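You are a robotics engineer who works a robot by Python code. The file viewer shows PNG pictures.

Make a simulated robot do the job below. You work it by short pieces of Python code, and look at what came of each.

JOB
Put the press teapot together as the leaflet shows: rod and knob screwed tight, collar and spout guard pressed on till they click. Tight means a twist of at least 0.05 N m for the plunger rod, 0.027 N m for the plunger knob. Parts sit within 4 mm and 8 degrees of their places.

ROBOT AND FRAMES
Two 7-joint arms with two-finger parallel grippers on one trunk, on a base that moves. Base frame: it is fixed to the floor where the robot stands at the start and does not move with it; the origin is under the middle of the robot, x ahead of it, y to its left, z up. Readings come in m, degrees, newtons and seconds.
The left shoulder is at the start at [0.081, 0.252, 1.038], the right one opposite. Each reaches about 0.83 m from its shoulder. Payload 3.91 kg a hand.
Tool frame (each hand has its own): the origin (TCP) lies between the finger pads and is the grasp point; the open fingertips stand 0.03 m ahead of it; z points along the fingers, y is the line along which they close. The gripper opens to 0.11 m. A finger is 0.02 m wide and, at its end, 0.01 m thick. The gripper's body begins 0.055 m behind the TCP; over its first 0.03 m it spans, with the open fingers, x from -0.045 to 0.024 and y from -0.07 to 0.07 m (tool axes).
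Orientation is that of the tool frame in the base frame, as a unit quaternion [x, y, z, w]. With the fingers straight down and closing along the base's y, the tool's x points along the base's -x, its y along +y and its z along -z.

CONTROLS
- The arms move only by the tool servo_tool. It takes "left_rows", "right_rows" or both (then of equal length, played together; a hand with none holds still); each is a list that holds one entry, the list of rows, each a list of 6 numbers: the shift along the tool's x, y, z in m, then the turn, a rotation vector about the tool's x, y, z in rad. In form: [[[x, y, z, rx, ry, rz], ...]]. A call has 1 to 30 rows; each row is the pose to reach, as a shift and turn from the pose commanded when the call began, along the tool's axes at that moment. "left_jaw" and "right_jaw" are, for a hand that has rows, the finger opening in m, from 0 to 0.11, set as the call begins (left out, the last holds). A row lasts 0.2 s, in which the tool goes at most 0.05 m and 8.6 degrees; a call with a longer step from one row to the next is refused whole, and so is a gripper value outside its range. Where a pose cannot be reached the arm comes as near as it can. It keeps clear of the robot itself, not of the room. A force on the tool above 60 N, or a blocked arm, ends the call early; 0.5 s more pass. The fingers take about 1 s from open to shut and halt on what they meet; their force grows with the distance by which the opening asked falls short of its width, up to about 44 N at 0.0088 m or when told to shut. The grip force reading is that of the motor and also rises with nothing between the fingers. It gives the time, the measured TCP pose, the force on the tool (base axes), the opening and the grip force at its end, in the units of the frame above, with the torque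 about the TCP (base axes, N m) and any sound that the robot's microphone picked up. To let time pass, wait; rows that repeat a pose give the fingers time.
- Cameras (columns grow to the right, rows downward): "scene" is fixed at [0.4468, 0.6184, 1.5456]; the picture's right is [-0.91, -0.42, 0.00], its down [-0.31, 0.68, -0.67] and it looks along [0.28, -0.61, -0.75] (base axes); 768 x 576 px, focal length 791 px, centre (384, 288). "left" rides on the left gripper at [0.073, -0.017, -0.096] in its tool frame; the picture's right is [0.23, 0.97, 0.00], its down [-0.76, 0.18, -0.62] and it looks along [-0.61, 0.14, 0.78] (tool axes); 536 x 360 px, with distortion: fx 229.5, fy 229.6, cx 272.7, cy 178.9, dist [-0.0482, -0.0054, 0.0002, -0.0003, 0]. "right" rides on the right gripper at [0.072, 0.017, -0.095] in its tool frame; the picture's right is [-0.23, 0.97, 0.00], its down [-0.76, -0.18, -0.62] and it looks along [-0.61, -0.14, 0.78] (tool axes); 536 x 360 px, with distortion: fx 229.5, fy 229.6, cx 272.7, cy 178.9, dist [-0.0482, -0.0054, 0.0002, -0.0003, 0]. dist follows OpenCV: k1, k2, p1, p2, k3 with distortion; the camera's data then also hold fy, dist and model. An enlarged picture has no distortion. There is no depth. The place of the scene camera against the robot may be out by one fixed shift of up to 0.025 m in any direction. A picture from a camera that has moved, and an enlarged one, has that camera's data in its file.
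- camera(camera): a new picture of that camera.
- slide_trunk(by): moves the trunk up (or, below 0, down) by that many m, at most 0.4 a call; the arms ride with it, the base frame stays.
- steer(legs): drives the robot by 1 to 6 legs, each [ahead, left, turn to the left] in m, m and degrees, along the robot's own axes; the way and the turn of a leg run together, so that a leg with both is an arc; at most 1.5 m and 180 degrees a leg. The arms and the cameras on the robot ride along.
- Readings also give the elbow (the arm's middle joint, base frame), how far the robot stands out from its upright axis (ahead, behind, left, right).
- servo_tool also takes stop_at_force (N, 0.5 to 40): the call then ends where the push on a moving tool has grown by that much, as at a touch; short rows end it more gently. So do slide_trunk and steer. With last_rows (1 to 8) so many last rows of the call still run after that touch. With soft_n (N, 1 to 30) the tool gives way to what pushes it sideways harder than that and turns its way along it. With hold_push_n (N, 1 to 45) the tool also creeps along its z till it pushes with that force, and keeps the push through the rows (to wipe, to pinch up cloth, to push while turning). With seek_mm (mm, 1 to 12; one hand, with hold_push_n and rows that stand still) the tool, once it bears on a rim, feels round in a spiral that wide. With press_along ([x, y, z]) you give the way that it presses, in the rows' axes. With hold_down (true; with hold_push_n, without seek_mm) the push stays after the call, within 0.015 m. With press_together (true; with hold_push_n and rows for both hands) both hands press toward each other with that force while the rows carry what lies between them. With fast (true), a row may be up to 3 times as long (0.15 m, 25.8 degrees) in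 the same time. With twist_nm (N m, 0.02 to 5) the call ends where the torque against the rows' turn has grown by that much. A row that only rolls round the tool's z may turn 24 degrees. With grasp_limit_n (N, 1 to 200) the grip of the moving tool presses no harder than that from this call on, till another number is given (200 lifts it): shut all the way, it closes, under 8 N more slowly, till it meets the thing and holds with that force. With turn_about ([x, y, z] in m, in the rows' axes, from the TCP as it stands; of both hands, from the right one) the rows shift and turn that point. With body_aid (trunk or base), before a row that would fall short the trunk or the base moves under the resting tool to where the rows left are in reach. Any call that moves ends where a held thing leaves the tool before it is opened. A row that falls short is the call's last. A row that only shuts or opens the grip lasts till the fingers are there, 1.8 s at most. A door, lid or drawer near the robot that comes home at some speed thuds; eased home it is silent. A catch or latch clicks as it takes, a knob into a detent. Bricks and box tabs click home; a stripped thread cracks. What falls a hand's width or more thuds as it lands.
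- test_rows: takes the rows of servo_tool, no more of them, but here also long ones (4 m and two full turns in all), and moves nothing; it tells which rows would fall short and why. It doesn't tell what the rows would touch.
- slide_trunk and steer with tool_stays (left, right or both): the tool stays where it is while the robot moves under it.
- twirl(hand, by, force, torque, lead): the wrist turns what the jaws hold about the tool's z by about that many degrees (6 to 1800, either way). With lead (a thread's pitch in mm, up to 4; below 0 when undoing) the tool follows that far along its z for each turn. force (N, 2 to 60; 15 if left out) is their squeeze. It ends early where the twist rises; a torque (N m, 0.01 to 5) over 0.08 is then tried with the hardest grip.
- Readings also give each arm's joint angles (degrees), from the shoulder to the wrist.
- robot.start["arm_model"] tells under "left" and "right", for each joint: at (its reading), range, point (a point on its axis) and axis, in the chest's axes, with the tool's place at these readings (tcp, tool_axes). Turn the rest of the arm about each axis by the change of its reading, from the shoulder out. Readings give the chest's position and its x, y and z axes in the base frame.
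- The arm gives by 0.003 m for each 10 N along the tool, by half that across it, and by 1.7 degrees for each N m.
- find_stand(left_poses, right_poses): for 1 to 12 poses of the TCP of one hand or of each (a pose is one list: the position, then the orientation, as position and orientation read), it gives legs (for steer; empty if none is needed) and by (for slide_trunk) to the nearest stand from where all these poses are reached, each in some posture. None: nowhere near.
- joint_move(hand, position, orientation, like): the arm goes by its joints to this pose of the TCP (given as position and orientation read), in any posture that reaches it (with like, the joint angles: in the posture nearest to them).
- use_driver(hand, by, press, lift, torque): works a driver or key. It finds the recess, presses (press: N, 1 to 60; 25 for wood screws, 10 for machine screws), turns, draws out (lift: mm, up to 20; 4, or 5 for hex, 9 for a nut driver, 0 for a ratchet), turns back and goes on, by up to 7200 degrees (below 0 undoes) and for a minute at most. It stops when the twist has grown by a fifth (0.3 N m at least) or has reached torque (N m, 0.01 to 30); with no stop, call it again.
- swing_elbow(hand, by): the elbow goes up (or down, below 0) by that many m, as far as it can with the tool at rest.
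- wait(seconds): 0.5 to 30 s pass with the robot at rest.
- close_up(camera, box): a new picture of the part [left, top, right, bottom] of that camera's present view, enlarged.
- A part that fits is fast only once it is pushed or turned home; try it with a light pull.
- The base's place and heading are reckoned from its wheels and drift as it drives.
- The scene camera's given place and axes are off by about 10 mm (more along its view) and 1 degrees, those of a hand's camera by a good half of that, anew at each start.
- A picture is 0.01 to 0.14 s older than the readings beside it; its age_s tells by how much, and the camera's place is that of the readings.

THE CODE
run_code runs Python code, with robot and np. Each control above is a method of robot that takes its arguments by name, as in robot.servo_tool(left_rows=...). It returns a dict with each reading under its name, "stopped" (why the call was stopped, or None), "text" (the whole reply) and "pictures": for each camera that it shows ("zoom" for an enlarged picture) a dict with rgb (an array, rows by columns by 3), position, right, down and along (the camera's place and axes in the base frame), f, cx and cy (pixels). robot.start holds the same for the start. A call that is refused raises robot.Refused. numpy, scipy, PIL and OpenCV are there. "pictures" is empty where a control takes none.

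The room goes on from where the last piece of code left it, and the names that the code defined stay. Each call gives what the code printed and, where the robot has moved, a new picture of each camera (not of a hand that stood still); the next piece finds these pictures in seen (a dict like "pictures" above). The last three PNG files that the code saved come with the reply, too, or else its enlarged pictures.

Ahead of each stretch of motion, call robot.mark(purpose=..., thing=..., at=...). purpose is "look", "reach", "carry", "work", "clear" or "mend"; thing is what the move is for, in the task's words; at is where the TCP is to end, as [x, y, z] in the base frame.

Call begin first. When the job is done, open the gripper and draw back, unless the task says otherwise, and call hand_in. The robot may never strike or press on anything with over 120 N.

Request:
begin()

```text
The code runs in /workdir/runs/start0.
time: 0.0
left_position: [0.3874, 0.1928, 1.1511]
left_orientation: [0.0, 1.0, -0.001, 0.0]
left_force: [0.0, 0.3, 0.4]
left_ft_torque: [0.02, 0.0, 0.0]
left_gripper_width: 0.1102
left_gripper_force: 0.1
left_joint angles: [157.5, 41.3, -75.8, 105.5, -52.2, 115.2, -103.6]
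left_elbow: [0.3008, 0.4505, 1.1964]
right_position: [0.4095, -0.1388, 1.1433]
right_orientation: [0.0, 1.0, 0.0, 0.0]
right_force: [-0.3, -0.5, 0.1]
right_ft_torque: [-0.01, -0.04, 0.0]
right_gripper_width: 0.11
right_gripper_force: 0.0
right_joint angles: [152.1, 31.6, -72.1, 100.5, -57.2, 115.2, -99.6]
right_elbow: [0.3389, -0.4017, 1.1887]
trunk travel left (down, up): [-0.299, 0.215]
robot x, y, heading: [-0.003, -0.0017, 0.0]
stands out: [0.456, 0.316, 0.521, 0.474]
chest position: [0.0643, 0.0005, 1.048]
chest axes: [[0.8325, 0.0, -0.5541], [0.0, 1.0, 0.0], [0.5541, 0.0, 0.8325]]
at 0 s; pictures: scene, right, left
```

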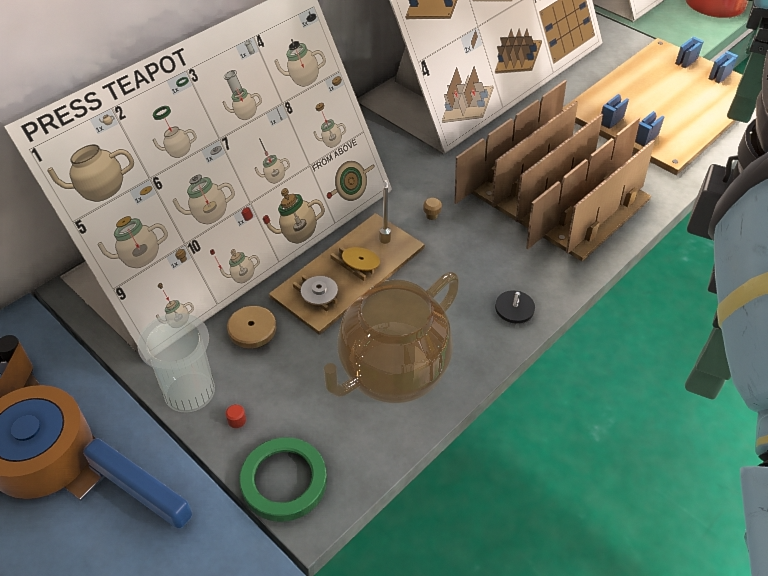

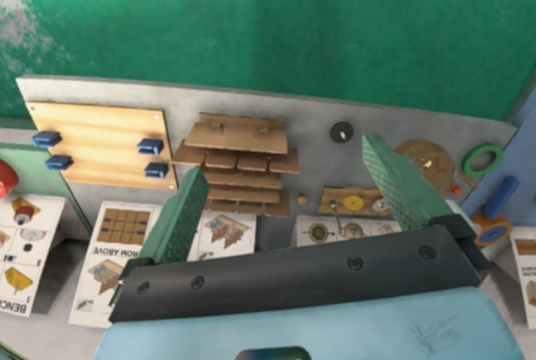

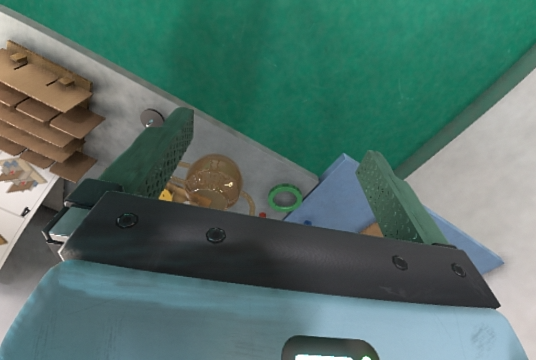

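```python
from PIL import Image
import json
def zoom(cam, box, name=None):
    r=robot.close_up(camera=cam, box=box)
    p=r['pictures']['zoom']
    if name: Image.fromarray(p['rgb']).save(name)
    return p
print(robot.start.keys())
p=zoom('scene',[0,40,200,240],'a.png'); print(p['rgb'].shape, {k:v for k,v in p.items() if k!='rgb'})
p=zoom('scene',[180,0,380,200],'b.png')
p=zoom('scene',[80,160,280,360],'c.png')
print(robot.start['arm_model'])
for k,v in robot.start['pictures'].items(): print(k,{a:b for a,b in v.items() if a!='rgb'})
```

```text
dict_keys(['stopped', 'text', 'time', 'left_position', 'left_orientation', 'left_force', 'left_ft_torque', 'left_gripper_width', 'left_gripper_force', 'left_joint angles', 'left_elbow', 'right_position', 'right_orientation', 'right_force', 'right_ft_torque', 'right_gripper_width', 'right_gripper_force', 'right_joint angles', 'right_elbow', 'trunk travel left (down, up)', 'robot x, y, heading', 'stands out', 'chest position', 'chest axes', 'pictures', 'arm_model'])
(576, 768, 3) {'position': array([0.4468, 0.6184, 1.5456]), 'right': array([-0.9087, -0.4175,  0.    ]), 'down': array([-0.3112,  0.6775, -0.6664]), 'along': array([ 0.2782, -0.6056, -0.7456]), 'f': 2278.9, 'cx': 1105.9, 'cy': 714.2, 'age_s': 0.114}
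{'left': {'at': [157.53, 41.27, -75.83, 105.54, -52.2, 115.16, -103.62], 'range': [[-66.0, 170.0], [-23.0, 147.0], [-147.0, 147.0], [2.0, 144.0], [-164.0, 164.0], [-115.0, 115.0], [-172.0, 172.0]], 'point': [[0.02, 0.182, 0.0], [0.02, 0.252, 0.0], [0.0487, 0.3179, 0.0693], [0.1161, 0.4497, 0.2517], [0.1187, 0.3765, 0.3238], [0.1063, 0.1929, 0.4227], [0.1368, 0.1928, 0.3769]], 'axis': [[0.0, -1.0, 0.0], [-0.9241, 0.0, 0.3821], [-0.2872, -0.6596, -0.6946], [0.9577, -0.184, -0.2213], [0.0595, 0.8788, -0.4735], [0.8094, 0.2351, 0.5381], [-0.554, 0.0022, 0.8325]], 'slides': [False, False, False, False, False, False, False], 'tcp': [0.2116, 0.1925, 0.2645], 'tool_axes': [[-0.8325, 0.0003, -0.554], [0.0015, 1.0, -0.0017], [0.554, -0.0022, -0.8325]]}, 'right': {'at': [152.08, 31.6, -72.13, 100.46, -57.16, 115.16, -99.65], 'range': [[-66.0, 170.0], [-23.0, 147.0], [-147.0, 147.0], [2.0, 144.0], [-164.0, 164.0], [-115.0, 115.0], [-172.0, 172.0]], 'point': [[0.02, -0.182, 0.0], [0.02, -0.252, 0.0], [0.0598, -0.3043, 0.0751], [0.1516, -0.4021, 0.268], [0.1524, -0.3254, 0.3364], [0.1295, -0.139, 0.4279], [0.16, -0.139, 0.3822]], 'axis': [[0.0, -1.0, 0.0], [0.8836, 0.0, -0.4682], [0.3988, -0.524, 0.7526], [-0.9163, -0.2614, 0.3035], [-0.1095, 0.8923, 0.438], [-0.8206, 0.1675, -0.5463], [0.5542, 0.0001, -0.8324]], 'slides': [False, False, False, False, False, False, False], 'tcp': [0.2348, -0.139, 0.2698], 'tool_axes': [[-0.8324, -0.0001, -0.5542], [-0.0001, 1.0, 0.0001], [0.5542, 0.0001, -0.8324]]}}
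scene {'position': array([0.4468, 0.6184, 1.5456]), 'right': array([-0.9087, -0.4175,  0.    ]), 'down': array([-0.3112,  0.6775, -0.6664]), 'along': array([ 0.2782, -0.6056, -0.7456]), 'f': 791.3, 'cx': 384.0, 'cy': 288.0, 'age_s': 0.114}
right {'position': array([ 0.3358, -0.1219,  1.2373]), 'right': array([0.2262, 0.9741, 0.0013]), 'down': array([ 0.761 , -0.1776,  0.6239]), 'along': array([ 0.6079, -0.1402, -0.7815]), 'f': 229.5, 'cx': 272.7, 'cy': 178.9, 'fy': 229.6, 'dist': array([-0.0482, -0.0054,  0.0002, -0.0003,  0.    ]), 'model': 'radial', 'age_s': 0.104}
left {'position': array([0.315 , 0.1762, 1.2476]), 'right': array([-0.2271,  0.9738, -0.0014]), 'down': array([0.7615, 0.1785, 0.6232]), 'along': array([ 0.6071,  0.1405, -0.7821]), 'f': 229.5, 'cx': 272.7, 'cy': 178.9, 'fy': 229.6, 'dist': array([-0.0482, -0.0054,  0.0002, -0.0003,  0.    ]), 'model': 'radial', 'age_s': 0.098}
at 0 s; pictures: a.png, b.png, c.png
```

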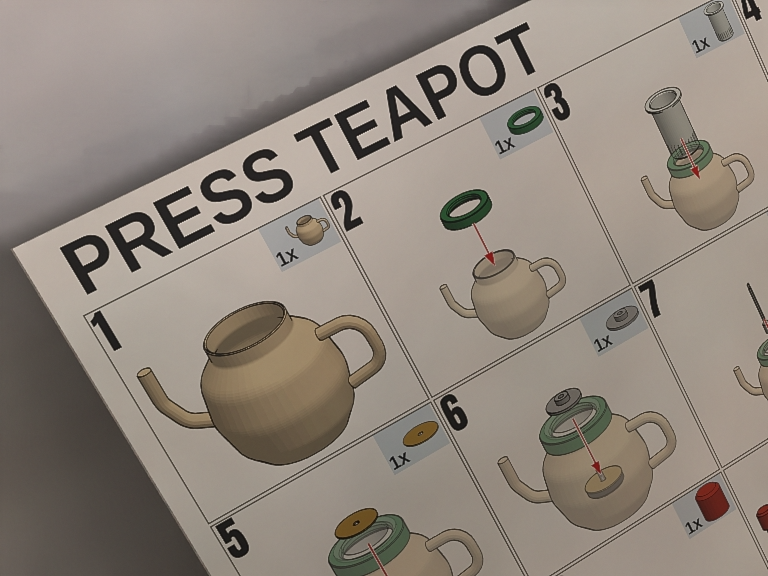

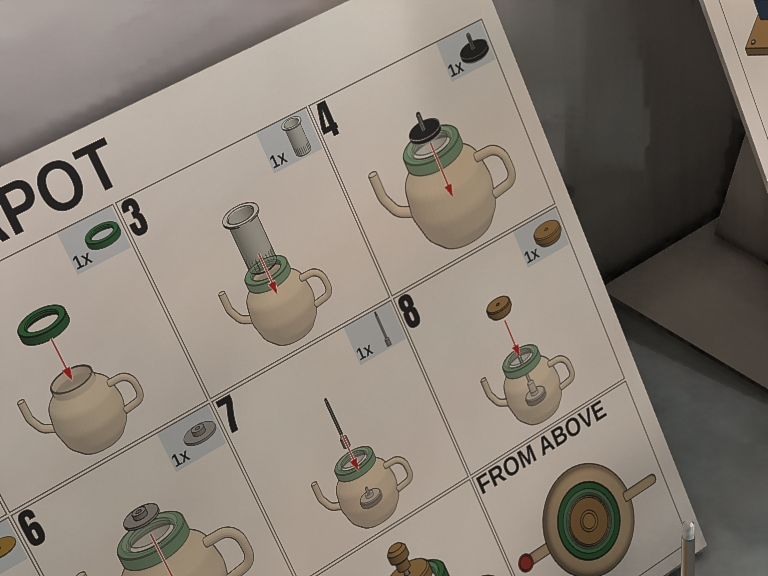

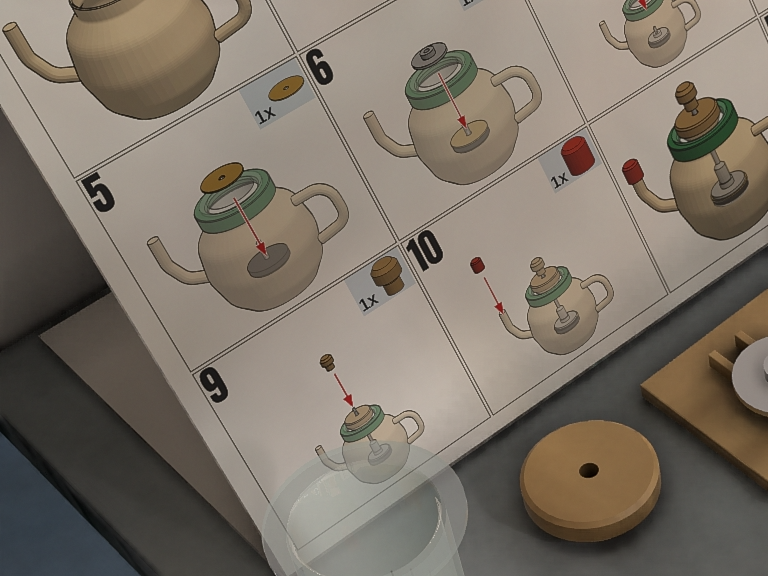

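```python
p=zoom('scene',[255,135,395,255],'a.png')
p=zoom('scene',[260,170,460,340],'b.png')
p=zoom('scene',[310,260,550,420],'c.png')
```

```text
at 0 s; pictures: a.png, b.png, c.png
```

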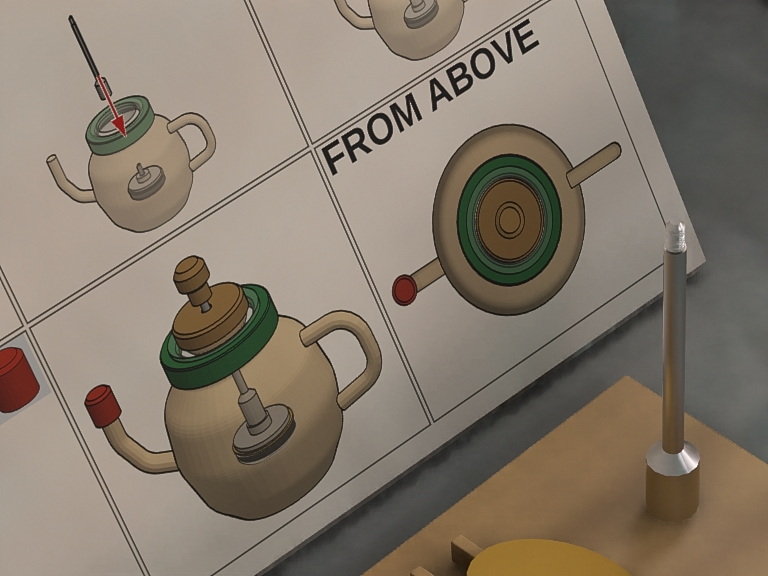

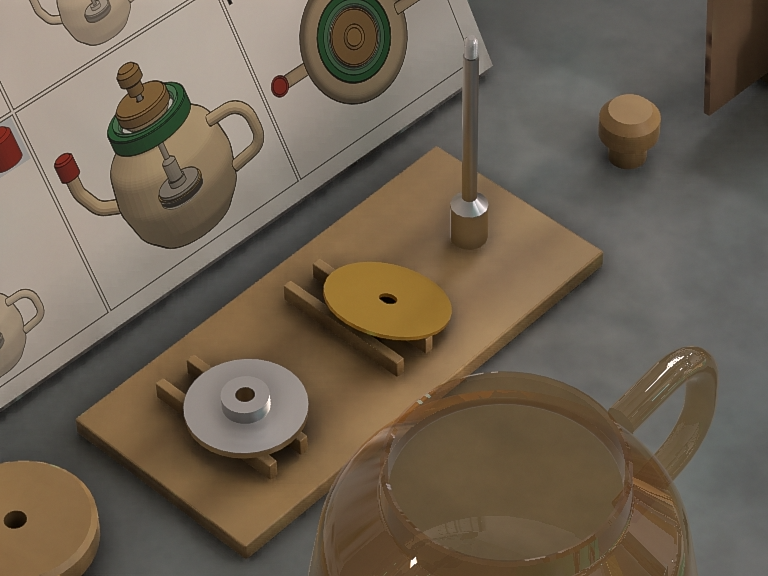

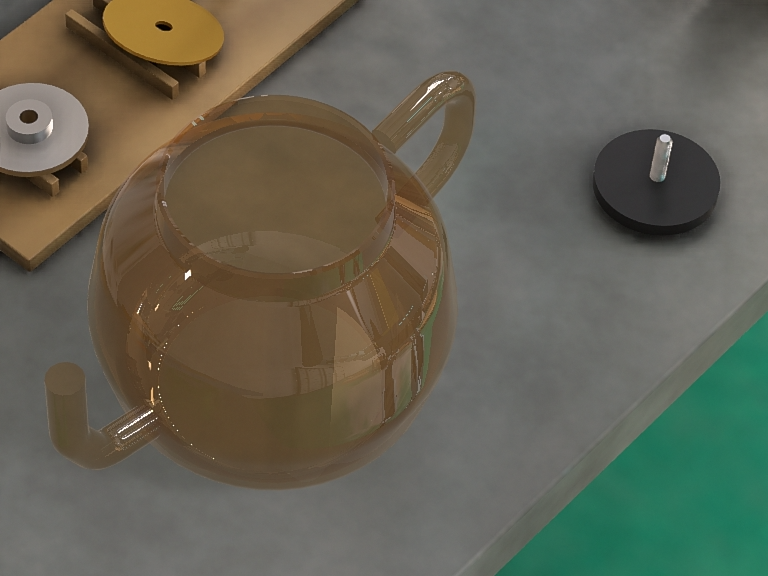

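```python
p=zoom('scene',[120,295,290,435],'a.png')
p=zoom('scene',[210,395,360,535],'b.png')
p=zoom('scene',[470,270,560,340],'c.png')
```

```text
at 0 s; pictures: a.png, b.png, c.png
```

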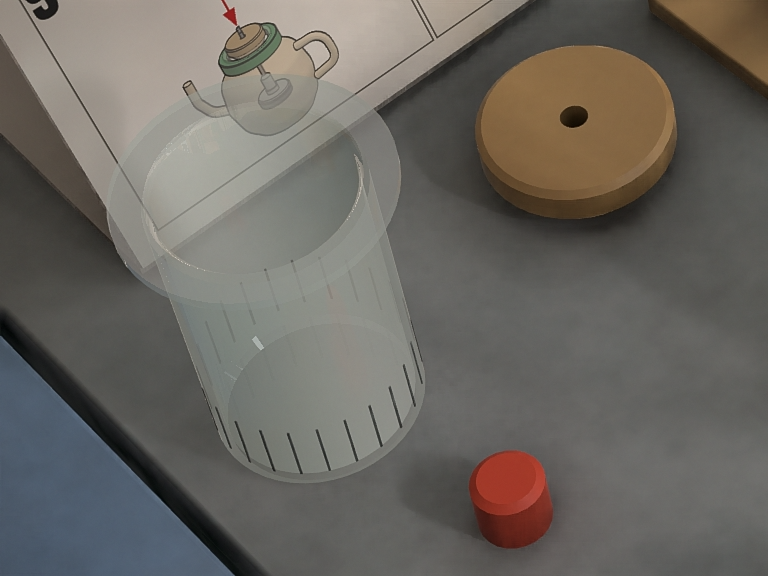

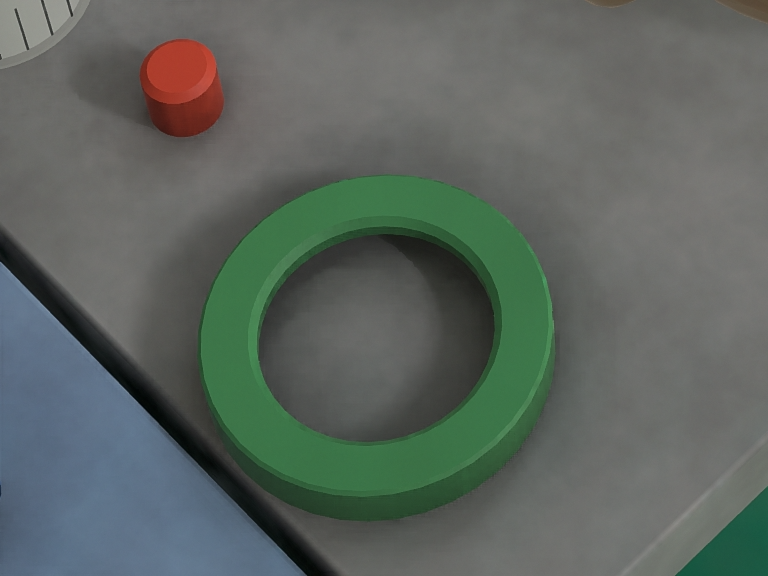

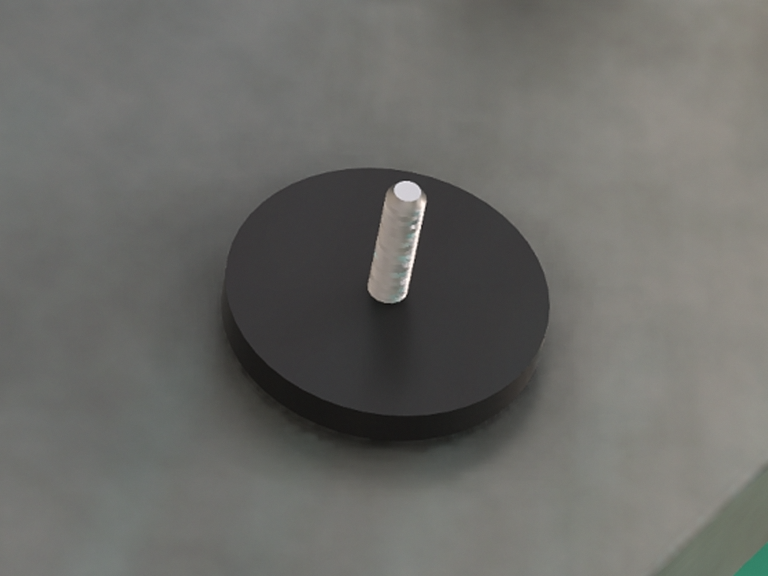

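```python
p=zoom('scene',[215,5,345,125],'a.png')
p=zoom('scene',[85,175,185,275],'b.png')
p=zoom('scene',[155,135,255,230],'c.png')
```

```text
at 0 s; pictures: a.png, b.png, c.png
```

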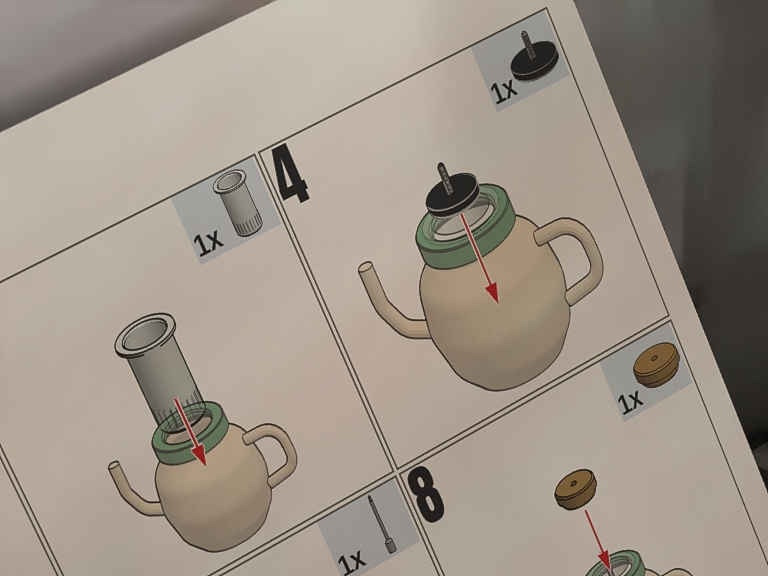

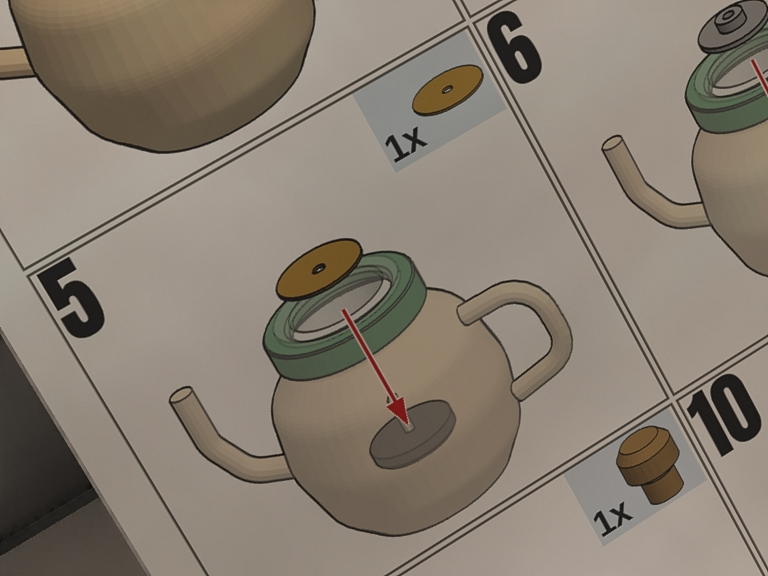

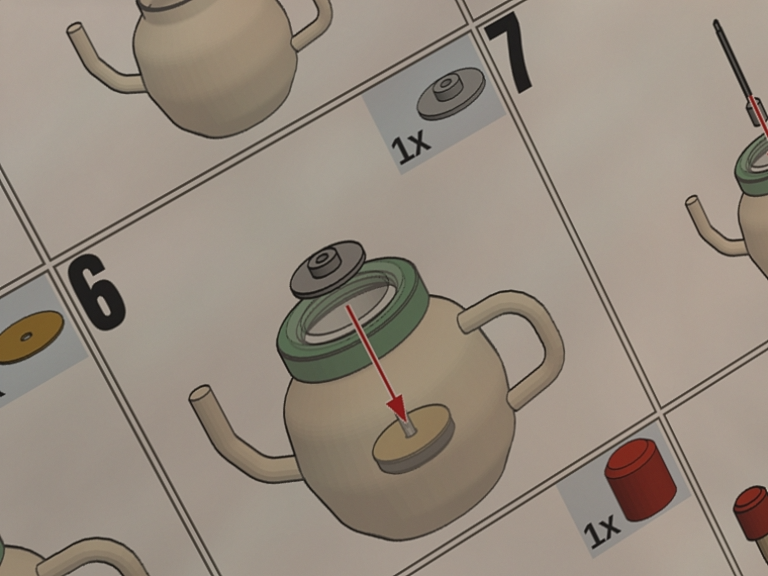

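```python
p=zoom('scene',[235,70,365,190],'a.png')
p=zoom('scene',[140,235,270,335],'b.png')
p=zoom('scene',[255,175,335,250],'c.png')
```

```text
at 0 s; pictures: a.png, b.png, c.png
```

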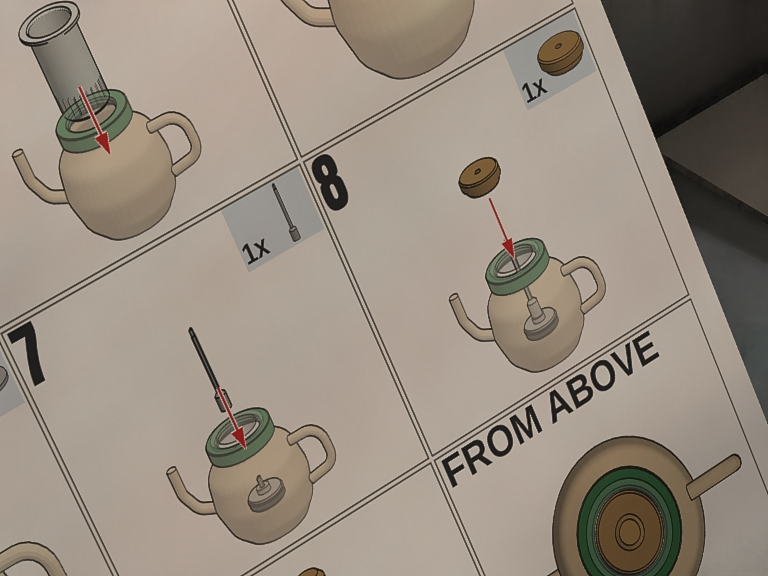

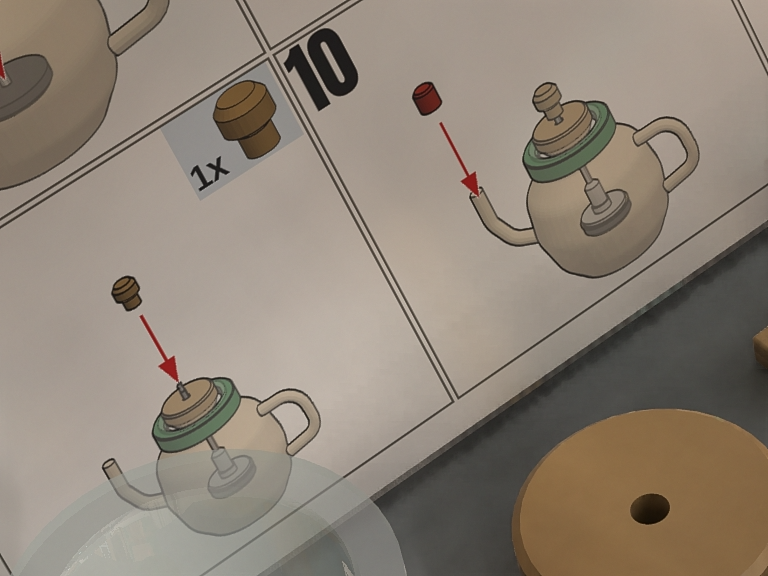

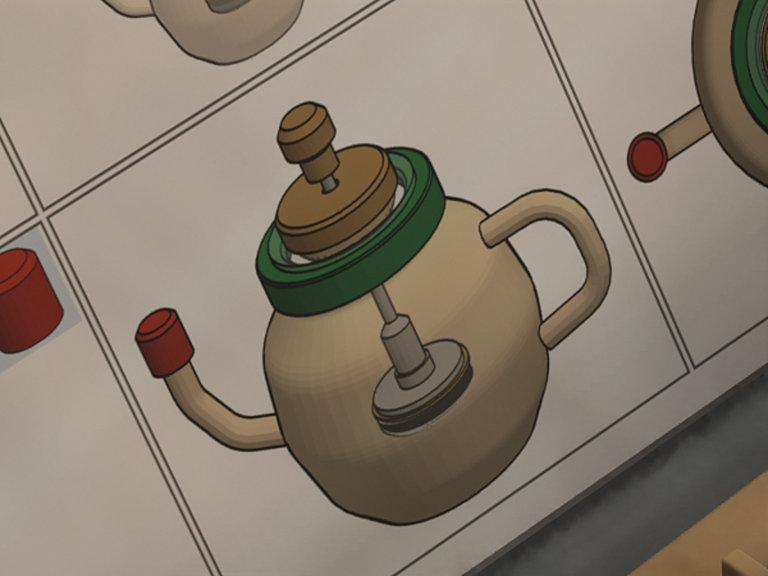

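```python
from scipy.spatial.transform import Rotation as Rot
import cv2
def ray(p,u,v):
    if 'dist' in p and p.get('dist') is not None:
        K=np.array([[p['f'],0,p['cx']],[0,p.get('fy',p['f']),p['cy']],[0,0,1]])
        x,y=cv2.undistortPoints(np.array([[[u,v]]],float),K,np.array(p['dist']))[0,0]
    else:
        x=(u-p['cx'])/p['f']; y=(v-p['cy'])/p['f']
    d=np.array(p['along'])+x*np.array(p['right'])+y*np.array(p['down'])
    return np.array(p['position'],float), d/np.linalg.norm(d)
def onz(p,u,v,z):
    o,d=ray(p,u,v); return o+d*(z-o[2])/d[2]
def proj(p,X):
    X=np.atleast_2d(X)-np.array(p['position'])
    x=X@np.array(p['right']); y=X@np.array(p['down']); z=X@np.array(p['along'])
    x=x/z;y=y/z
    if 'dist' in p and p.get('dist') is not None:
        k1,k2,p1,p2,k3=p['dist']; r2=x*x+y*y; s=1+k1*r2+k2*r2*r2+k3*r2**3
        x,y=x*s+2*p1*x*y+p2*(r2+2*x*x), y*s+p1*(r2+2*y*y)+2*p2*x*y
    return np.stack([x*p['f']+p['cx'], y*p.get('fy',p['f'])+p['cy']],1)
def tri(*rays):
    A=np.zeros((3,3));b=np.zeros(3)
    for o,d in rays:
        M=np.eye(3)-np.outer(d,d);A+=M;b+=M@o
    X=np.linalg.solve(A,b)
    return X,[float(np.linalg.norm(np.cross(X-o,d))) for o,d in rays]
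np.set_printoptions(precision=4,suppress=True)
R0a=zoom('right',[285,110,405,230],'a.png')
R0b=zoom('right',[385,115,515,215],'b.png')
L0a=zoom('left',[130,95,320,235],'c.png')
S0=robot.camera(camera='scene')['pictures']['scene']
```

```text
at 0 s; pictures: a.png, b.png, c.png
```

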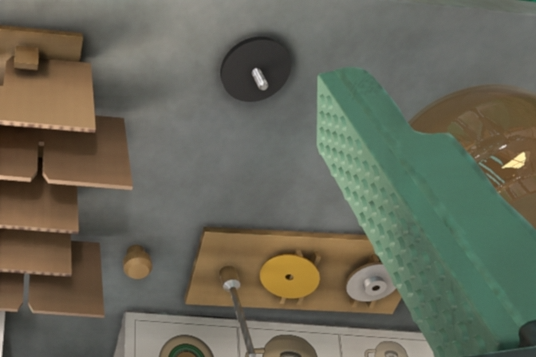

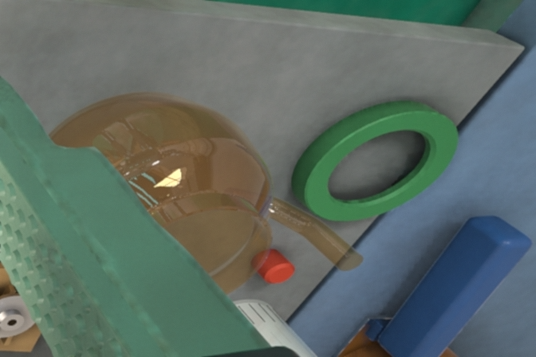

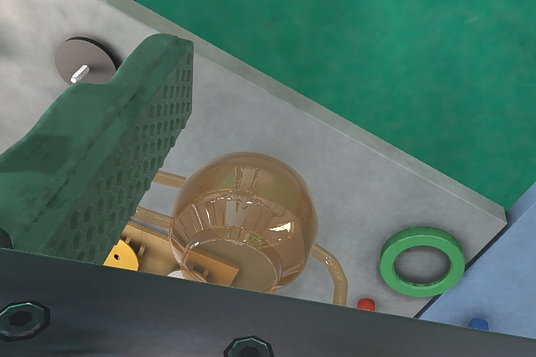

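```python
Sbase=zoom('scene',[470,270,560,340])
Stray=zoom('scene',[260,170,460,340])
Spot=zoom('scene',[310,260,550,420])
Sinf=zoom('scene',[120,295,290,435])
Scol=zoom('scene',[210,395,360,535])
pts={
'studtop':[(Sbase,407,190),(R0a,263,86),(L0a,73,80)],
'studbase':[(Sbase,388,291),(R0a,256,71),(L0a,86,68)],
'meshhole':[(Stray,388,298),(R0a,289.5,277),(L0a,116,257)],
'spiraltop':[(Stray,245,394),(R0a,376,287)],
'collar':[(Scol,377,331),(R0b,378,165),(L0a,423,264)],
'guard':[(Scol,179,67),(R0b,281,271)],
'spout':[(Spot,65,379),(R0b,350,261)],
'corner':[(S0,309,573),(R0b,523,47),(L0a,506,223)],
}
for k,v in pts.items():
    print(k,tri(*[ray(*a) for a in v]))
    if len(v)==3: print('   hands only',tri(*[ray(*a) for a in v[1:]]))
```

```text
studtop (array([ 0.5714, -0.0286,  0.8274]), [0.007405294909785942, 0.01240070911573807, 0.005283015850628968])
   hands only (array([ 0.5796, -0.0303,  0.8207]), [0.008340772251447068, 0.008340772251447299])
studbase (array([ 0.5714, -0.0279,  0.805 ]), [0.007481359396773984, 0.012822513766334958, 0.005669649047573972])
   hands only (array([ 0.58  , -0.0296,  0.7973]), [0.008707810775733746, 0.00870781077573366])
meshhole (array([ 0.7722, -0.0112,  0.8187]), [0.0061263677837927275, 0.01053702540743206, 0.00455001370433721])
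   hands only (array([ 0.7823, -0.0127,  0.8132]), [0.007092002897552078, 0.00709200289755196])
spiraltop (array([0.7958, 0.0588, 0.8275]), [0.007966558690558902, 0.007966558690559239])
collar (array([0.7145, 0.2982, 0.8107]), [0.006850145023949491, 0.010555891408298887, 0.0051960500102045636])
   hands only (array([0.7327, 0.3079, 0.7953]), [0.0055528549405268616, 0.0055528549405267896])
guard (array([0.7978, 0.2524, 0.8178]), [0.00762928609406919, 0.007629286094069087])
spout (array([0.6987, 0.2114, 0.9045]), [0.009210618872302706, 0.009210618872302862])
corner (array([0.6496, 0.3706, 0.7957]), [0.010747474686668049, 0.012143368218256862, 0.003640067337013493])
   hands only (array([0.6683, 0.3831, 0.7789]), [0.004891641280945033, 0.004891641280945096])
at 0 s; pictures: 023_zoom.png, 024_zoom.png, 025_zoom.png
```

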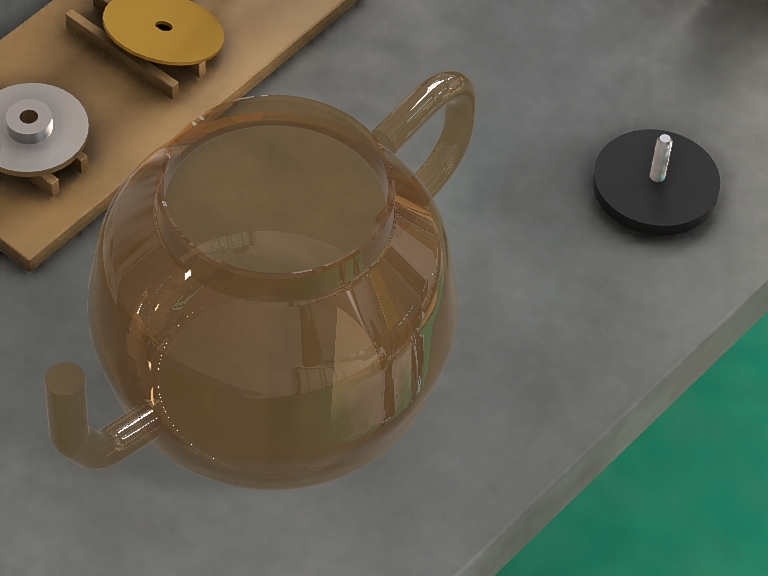

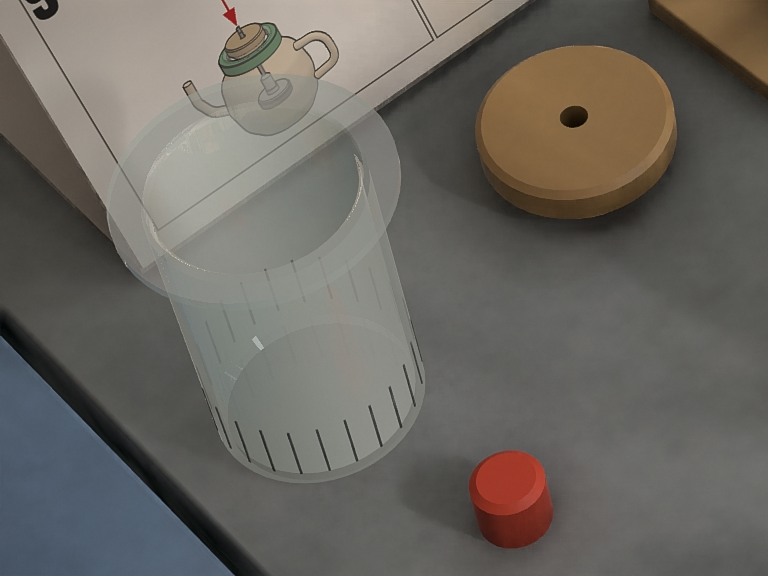

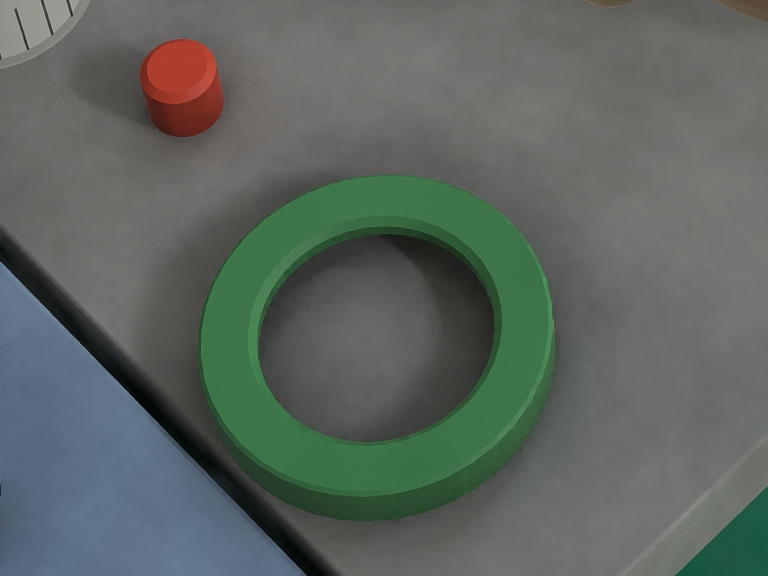

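```python
from scipy.optimize import least_squares
def circ(p,uv,z):
    P=np.array([onz(p,u,v,z)[:2] for u,v in uv])
    A=np.c_[2*P,np.ones(len(P))]; s=np.linalg.lstsq(A,(P**2).sum(1),rcond=None)[0]
    r=np.sqrt(s[2]+s[0]**2+s[1]**2)
    return np.array([s[0],s[1],z]),r
def height_at(p,u,v,xy):
    o,d=ray(p,u,v); t=((np.array(xy[:2])-o[:2])@d[:2])/(d[:2]@d[:2]); X=o+t*d
    return X[2], np.linalg.norm(X[:2]-xy[:2])
def circ_axis(p,uv,xy):
    f=lambda z:(circ(p,uv,z[0])[0][:2]-xy[:2])
    z=least_squares(f,[0.85]).x[0]
    return circ(p,uv,z)
ZT=0.797
c,r=circ(Scol,[(210,412),(260,485),(310,512),(370,521),(440,508),(500,470),(545,400)],ZT);print('collar bottom',c,2*r)
print(' top', circ_axis(Scol,[(201,340),(260,220),(385,175),(490,208),(553,320),(500,445),(370,496),(260,460)],c))
print(' inner', circ_axis(Scol,[(248,340),(385,216),(502,320),(370,444)],c))
c,r=circ(Scol,[(148,112),(160,130),(183,137),(210,126),(223,102)],ZT);print('guard bottom',c,2*r, height_at(Scol,179,67,c))
c,r=circ(Sinf,[(218,440),(250,472),(305,483),(370,463),(410,428),(425,385)],ZT);print('inf bottom',c,2*r)
print(' flange', circ_axis(Sinf,[(107,210),(140,278),(225,303),(340,268),(400,175),(370,107),(140,130)],c))
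print(' inner', circ_axis(Sinf,[(145,215),(180,262),(240,274),(330,235),(361,175),(300,110),(180,143)],c))
c,r=circ(Sbase,[(222,310),(260,388),(330,430),(400,441),(480,422),(540,360)],ZT);print('base bottom',c,2*r,height_at(Sbase,388,289,c),height_at(Sbase,407,190,c))
print(' top', circ_axis(Sbase,[(225,280),(280,190),(370,167),(480,200),(549,305),(490,393),(400,415),(280,378)],c))
print('stud dia', np.linalg.norm(onz(Sbase,368,287,0.804)-onz(Sbase,408,291,0.804)))
for z in (0.90,0.905,0.91,0.915,0.92):
    print('pot rim',circ(Spot,[(157,190),(190,122),(270,95),(350,118),(394,185),(360,248),(280,274),(200,252)],z))
print('pot floor',circ(Spot,[(158,380),(172,335),(205,305),(175,435),(210,458),(270,465)],ZT+0.003))
print('lid',circ(Sinf,[(476,125),(510,68),(585,45),(650,68),(676,115),(640,178),(570,200),(505,178)],ZT+0.02))
print('mesh',circ(Stray,[(323,290),(350,265),(385,262),(430,278),(452,308),(425,333),(385,333),(340,315)],ZT+0.02))
print('spiral',circ(Stray,[(184,405),(205,370),(250,359),(295,378),(309,405),(290,440),(245,453),(200,437)],ZT+0.02))
c,r=circ(Stray,[(451,234),(458,244),(470,247),(481,243),(487,234)],ZT+0.008);print('rod',c,2*r,height_at(Stray,469,205,c),height_at(Stray,471,56,c),height_at(Stray,472,38,c))
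c,r=circ(Stray,[(609,153),(615,163),(628,167),(640,164),(646,155)],ZT);print('knob',c,2*r,height_at(Stray,631,109,c))
```

```text
collar bottom [0.7074 0.2998 0.797 ] 0.0877278922673714
 top (array([0.7071, 0.2995, 0.8115]), np.float64(0.04411799787143098))
 inner (array([0.7073, 0.2997, 0.8129]), np.float64(0.03151364820417119))
guard bottom [0.792  0.2563 0.797 ] 0.01997283218118174 (np.float64(0.8149044332663513), np.float64(0.0007620898716174619))
inf bottom [0.8625 0.245  0.797 ] 0.0586765987794009
 flange (array([0.8622, 0.2447, 0.8895]), np.float64(0.036950642811271195))
 inner (array([0.8623, 0.2448, 0.8882]), np.float64(0.02694228281674259))
base bottom [ 0.5645 -0.0263  0.797 ] 0.048238711971229815 (np.float64(0.8034862879913619), np.float64(8.894284367868168e-05)) (np.float64(0.8259309507799659), np.float64(0.00010941144132780142))
 top (array([ 0.5648, -0.0263,  0.8033]), np.float64(0.0243023736108077))
stud dia 0.005959607527754389
pot rim (array([0.6647, 0.1133, 0.9   ]), np.float64(0.039351206175300364))
pot rim (array([0.663 , 0.1172, 0.905 ]), np.float64(0.039046441567376744))
pot rim (array([0.6613, 0.1211, 0.91  ]), np.float64(0.0387416769594532))
pot rim (array([0.6596, 0.1251, 0.915 ]), np.float64(0.03843691235152052))
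pot rim (array([0.658, 0.129, 0.92 ]), np.float64(0.038132147743596044))
pot floor (array([0.6651, 0.1225, 0.8   ]), np.float64(0.03840129979200313))
lid (array([0.8371, 0.1447, 0.817 ]), np.float64(0.028616903203673064))
mesh (array([ 0.7668, -0.0079,  0.817 ]), np.float64(0.02162669894326828))
spiral (array([0.79  , 0.0623, 0.817 ]), np.float64(0.022805422076642327))
rod [ 0.7582 -0.0629  0.805 ] 0.014053764887606549 (np.float64(0.8208129330381209), np.float64(2.09524528493549e-05)) (np.float64(0.8966327072216265), np.float64(0.0006776628560982691)) (np.float64(0.9052386516259412), np.float64(0.0010284693252648836))
knob [ 0.7221 -0.1394  0.797 ] 0.01507767364849588 (np.float64(0.8216930698932305), np.float64(0.0002642203955948052))
at 0 s; pictures: none, as the robot has not moved
```

```python
Sdisc=zoom('scene',[285,230,395,312],'a.png')
Srod=zoom('scene',[360,172,460,250],'b.png')
R0c=zoom('right',[325,185,395,220],'c.png')
```

```text
at 0 s; pictures: a.png, b.png, c.png
```

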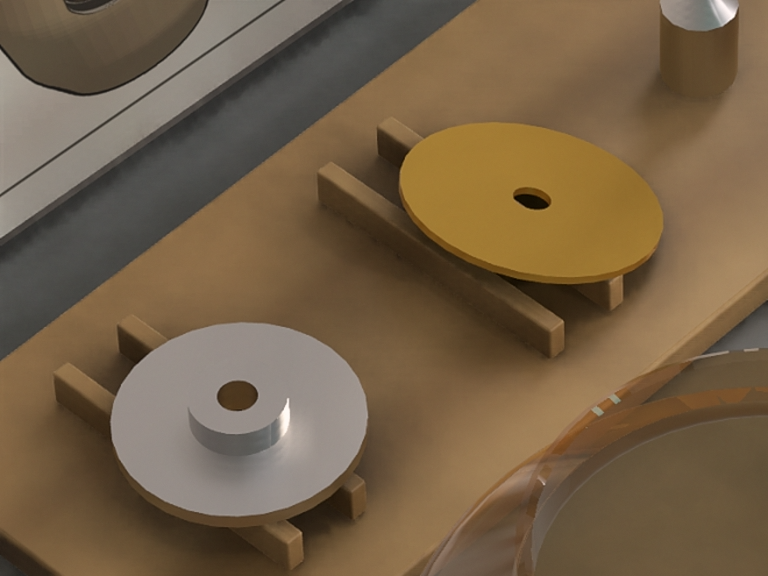

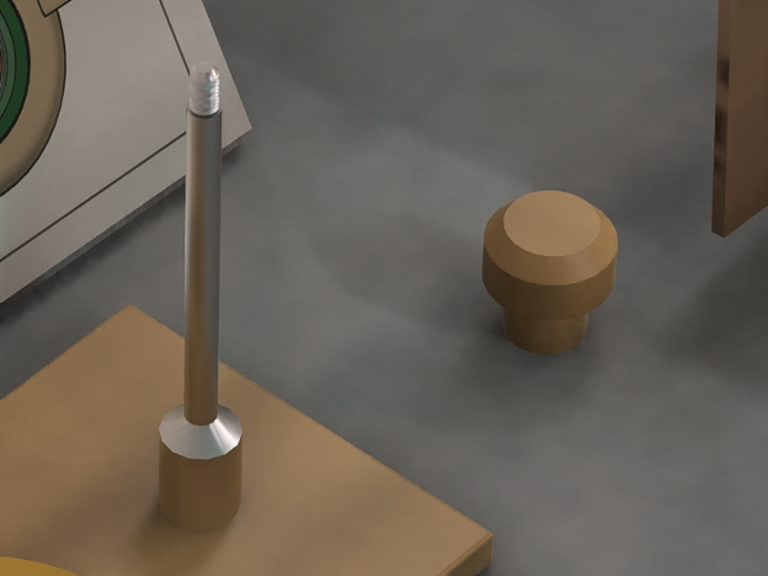

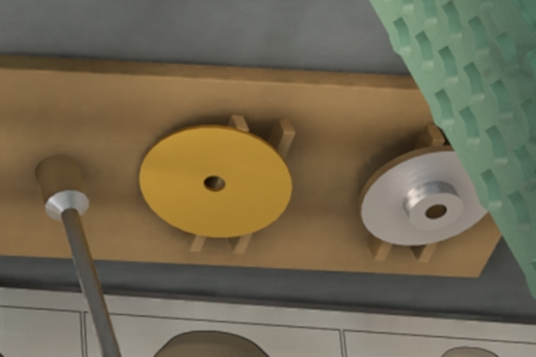

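```python
for n,uv in dict(corner=(309,573),edge2=(520,370),edge3=(690,203),leafL=(139,350),leafR=(388,183),trayA=(271,293),trayB=(320,331),trayC=(424,245),trayD=(377,213),card1=(457,203),card2=(530,247),card3=(584,260),blue=(180,520)).items(): print(n,onz(S0,*uv,ZT))
def qdown(yaw):
    return (Rot.from_euler('z',yaw,degrees=True)*Rot.from_quat([0,1,0,0]))
q=list(qdown(-18).as_quat())
lp=[[0.707,0.30,0.83]+q,[0.862,0.245,0.90]+q,[0.862,0.245,1.04]+q,[0.662,0.121,1.05]+q,[0.662,0.121,0.93]+q,[0.837,0.145,0.835]+q]
rp=[[0.767,-0.008,0.835]+q,[0.79,0.062,0.835]+q,[0.722,-0.139,0.83]+q,[0.565,-0.026,0.83]+q,[0.565,-0.026,0.92]+q,[0.662,0.121,1.05]+q]
print(robot.find_stand(left_poses=lp,right_poses=rp)['text'])
```

```text
corner [0.6384 0.3738 0.797 ]
edge2 [0.5293 0.0605 0.797 ]
edge3 [ 0.4026 -0.3144  0.797 ]
leafL [0.949  0.2213 0.797 ]
leafR [ 0.8055 -0.1763  0.797 ]
trayA [0.8521 0.0776 0.797 ]
trayB [0.7674 0.1061 0.797 ]
trayC [ 0.7098 -0.0818  0.797 ]
trayD [ 0.7931 -0.1123  0.797 ]
card1 [ 0.6998 -0.1778  0.797 ]
card2 [ 0.5801 -0.1372  0.797 ]
card3 [ 0.5085 -0.1438  0.797 ]
blue [0.7819 0.3803 0.797 ]
legs: [[0.3, 0.15, 0.0], [0.0, 0.0, -15.0]]
by: 0.0
at 0 s; pictures: scene
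```

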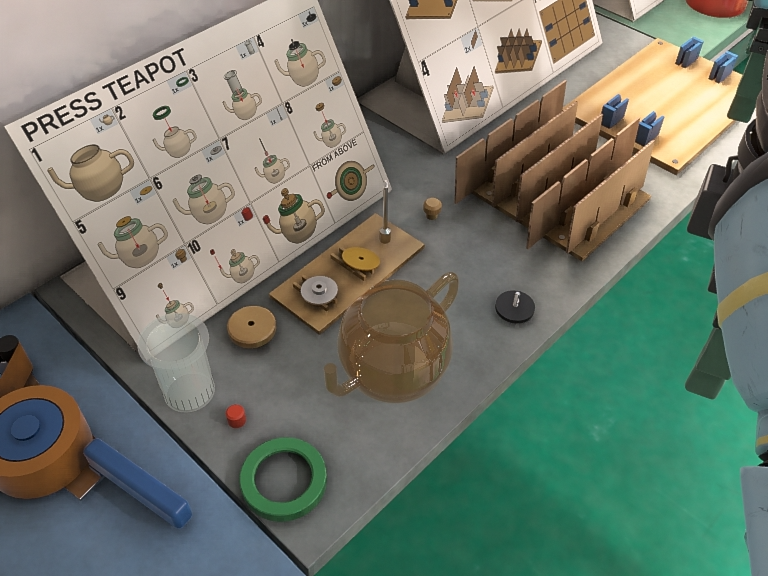

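```python
AM=robot.start['arm_model']
def fk(hand,qd):
    m=AM[hand]; R=np.eye(3); t=np.zeros(3); pts=[]
    for i in range(7):
        ax=np.array(m['axis'][i]); ax=ax/np.linalg.norm(ax); p=np.array(m['point'][i])
        pts.append(R@p+t)
        Ri=Rot.from_rotvec(ax*np.radians(qd[i]-m['at'][i])).as_matrix()
        t=R@(p-Ri@p)+t; R=R@Ri
    TA=np.array(m['tool_axes']).T
    return R@np.array(m['tcp'])+t, R@TA, np.array(pts)
def chest_of(x,y,h,dz=0):
    Rz=Rot.from_euler('z',h,degrees=True).as_matrix()
    return np.array([x,y,dz])+Rz@np.array([0.0673,0.0022,1.048]), Rz@np.array(robot.start['chest axes']).T
def ik(hand,pos,R,chest,q0=None):
    cp,cR=chest; m=AM[hand]; lo,hi=np.array(m['range']).T
    q0=np.clip(m['at'] if q0 is None else q0,lo+1,hi-1)
    pt=cR.T@(np.array(pos)-cp); Rt=cR.T@R
    def f(q):
        p,Rr,_=fk(hand,q)
        return np.r_[(p-pt)*1000,Rot.from_matrix(Rt.T@Rr).as_rotvec()*200,(q-q0)*0.01]
    s=least_squares(f,q0,bounds=(lo,hi))
    return s.x, np.linalg.norm(s.fun[:6]), cp+cR@fk(hand,s.x)[2][3]
nA=np.array([0.946,-0.324]); nB=np.array([0.324,0.946])
for a,b in [(0.15,0.30),(0.19,0.30)]:
    xy=a*nA+b*nB; ch=chest_of(*xy,-19); print('stand',xy)
    for hand,ps in (('left',lp),('right',rp)):
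        for p_ in ps:
            qq,e,el=ik(hand,p_[:3],Rot.from_quat(p_[3:]).as_matrix(),ch)
            print(hand,p_[:3],qq.round(0),round(e,1),el.round(2))
```

```text
stand [0.2391 0.2352]
left [0.707, 0.3, 0.83] [ 126.   53.  -97.  127.  -91.   86. -105.] 0.0 [0.69 0.61 1.04]
left [0.862, 0.245, 0.9] [ 133.   37.  -95.   87.  -83.   91. -129.] 0.0 [0.72 0.52 1.08]
left [0.862, 0.245, 1.04] [ 144.   32.  -89.   77.  -75.  105. -132.] 0.0 [0.71 0.5  1.14]
left [0.662, 0.121, 1.05] [149.  18. -84.  98. -64.  99. -95.] 0.0 [0.7  0.42 1.18]
left [0.662, 0.121, 0.93] [137.  19. -90. 108. -77.  90. -91.] 0.0 [0.73 0.42 1.11]
left [0.837, 0.145, 0.835] [ 127.   22.  -98.   79.  -85.   84. -122.] 0.0 [0.73 0.43 1.05]
right [0.767, -0.008, 0.835] [ 125.   17.  -94.   80.  -88.   87. -118.] 0.0 [ 0.52 -0.2   1.04]
right [0.79, 0.062, 0.835] [ 125.    5.  -95.   69.  -87.   86. -117.] 0.0 [ 0.55 -0.14  1.04]
right [0.722, -0.139, 0.83] [ 124.   36.  -93.   89.  -90.   87. -128.] 0.0 [ 0.45 -0.29  1.04]
right [0.565, -0.026, 0.83] [122.  41. -91. 129. -93.  89. -93.] 0.0 [ 0.43 -0.3   1.03]
right [0.565, -0.026, 0.92] [131.  41. -84. 128. -79.  95. -93.] 0.0 [ 0.43 -0.3   1.08]
right [0.662, 0.121, 1.05] [146.   8. -80.  90. -68. 102. -94.] 0.0 [ 0.52 -0.14  1.17]
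stand [0.2769 0.2222]
left [0.707, 0.3, 0.83] [126.  55. -96. 135. -92.  86. -99.] 0.0 [0.73 0.61 1.04]
left [0.862, 0.245, 0.9] [ 133.   41.  -94.   98.  -83.   91. -123.] 0.0 [0.76 0.53 1.08]
left [0.862, 0.245, 1.04] [ 144.   37.  -87.   88.  -73.  106. -125.] 0.0 [0.75 0.52 1.14]
left [0.662, 0.121, 1.05] [150.  19. -83. 106. -61.  97. -89.] 0.0 [0.74 0.42 1.19]
left [0.662, 0.121, 0.93] [138.  20. -89. 115. -76.  89. -84.] 0.0 [0.76 0.41 1.12]
left [0.837, 0.145, 0.835] [ 127.   26.  -97.   91.  -87.   84. -114.] 0.0 [0.77 0.45 1.05]
right [0.767, -0.008, 0.835] [ 125.   20.  -93.   91.  -89.   87. -111.] 0.0 [ 0.55 -0.23  1.04]
right [0.79, 0.062, 0.835] [ 125.    8.  -94.   81.  -88.   86. -108.] 0.0 [ 0.58 -0.17  1.04]
right [0.722, -0.139, 0.83] [ 124.   41.  -93.  100.  -90.   87. -122.] 0.0 [ 0.47 -0.31  1.04]
right [0.565, -0.026, 0.83] [121.  42. -91. 137. -93.  89. -86.] 0.0 [ 0.46 -0.32  1.02]
right [0.565, -0.026, 0.92] [132.  41. -83. 135. -77.  94. -86.] 0.0 [ 0.46 -0.32  1.08]
right [0.662, 0.121, 1.05] [147.   9. -79.  98. -65. 100. -88.] 0.0 [ 0.56 -0.16  1.17]
at 0 s; pictures: none, as the robot has not moved
```

```python
L0=robot.start['pictures']['left'];R0=robot.start['pictures']['right']
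for z in (0,0.8):
    print(z,[onz(L0,*uv,z) for uv in [(343,152),(403,183),(535,68),(500,265)]])
    print(z,[onz(R0,*uv,z) for uv in [(515,115),(535,85)]])
L0b=zoom('left',[290,20,536,290],'a.png')
R0d=zoom('right',[400,20,536,200],'b.png')
```

```text
0 [array([0.9671, 0.7876, 0.    ]), array([1.1067, 1.3182, 0.    ]), array([0.1996, 1.6223, 0.    ]), array([1.8919, 3.1156, 0.    ])]
0 [array([1.1495, 1.1949, 0.    ]), array([0.9722, 1.2606, 0.    ])]
0.8 [array([0.549 , 0.3955, 0.8   ]), array([0.5991, 0.5859, 0.8   ]), array([0.2736, 0.695 , 0.8   ]), array([0.8808, 1.2308, 0.8   ])]
0.8 [array([0.6234, 0.3435, 0.8   ]), array([0.5607, 0.3667, 0.8   ])]
at 0 s; pictures: a.png, b.png
```

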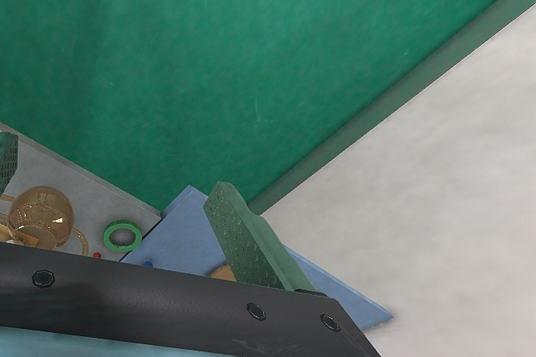

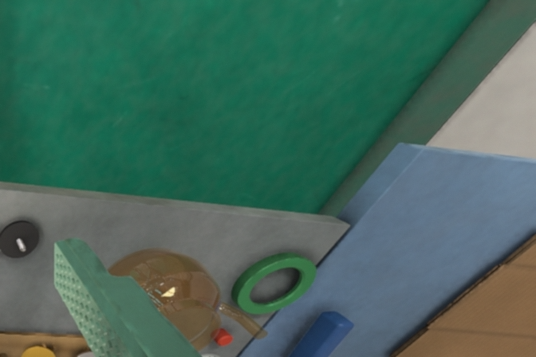

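```python
xy=0.165*nA+0.305*nB; th=np.radians(-19)
V=np.array([[np.sin(th)/th,-(1-np.cos(th))/th],[(1-np.cos(th))/th,np.sin(th)/th]])
leg=np.linalg.solve(V,xy-np.array([-0.003,-0.0017])); print(xy,leg)
endL=np.r_[xy,0]+Rot.from_euler('z',th).apply([0.39,0.194,1.151])
robot.mark(purpose='reach',thing='collar',at=[float(v) for v in endL])
st=robot.steer(legs=[[float(leg[0]),float(leg[1]),-19.0]])
print(st['text'])
```

```text
[0.2549 0.2351] [0.2163 0.2774]
time: 3.1
left_position: [0.685, 0.2846, 1.153]
left_orientation: [0.167, 0.986, 0.0, -0.001]
left_force: [-0.6, -0.8, -0.2]
left_ft_torque: [0.04, 0.01, -0.02]
left_gripper_width: 0.1102
left_gripper_force: 0.1
left_joint angles: [157.5, 41.3, -75.8, 105.5, -52.2, 115.2, -103.6]
left_elbow: [0.6865, 0.5538, 1.1936]
right_position: [0.5969, -0.0357, 1.1434]
right_orientation: [0.166, 0.986, 0.0, 0.0]
right_force: [1.0, -0.4, -0.1]
right_ft_torque: [0.03, -0.02, 0.0]
right_gripper_width: 0.11
right_gripper_force: 0.0
right_joint angles: [152.1, 31.6, -72.1, 100.5, -57.2, 115.2, -99.6]
right_elbow: [0.4424, -0.2594, 1.1886]
trunk travel left (down, up): [-0.299, 0.215]
robot x, y, heading: [0.2585, 0.2303, -19.3]
stands out: [0.455, 0.316, 0.521, 0.475]
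chest position: [0.3157, 0.2099, 1.0491]
chest axes: [[0.7862, -0.2739, -0.5539], [0.3293, 0.9442, 0.0004], [0.5229, -0.1827, 0.8326]]
at 3 s; pictures: scene, right, left
```

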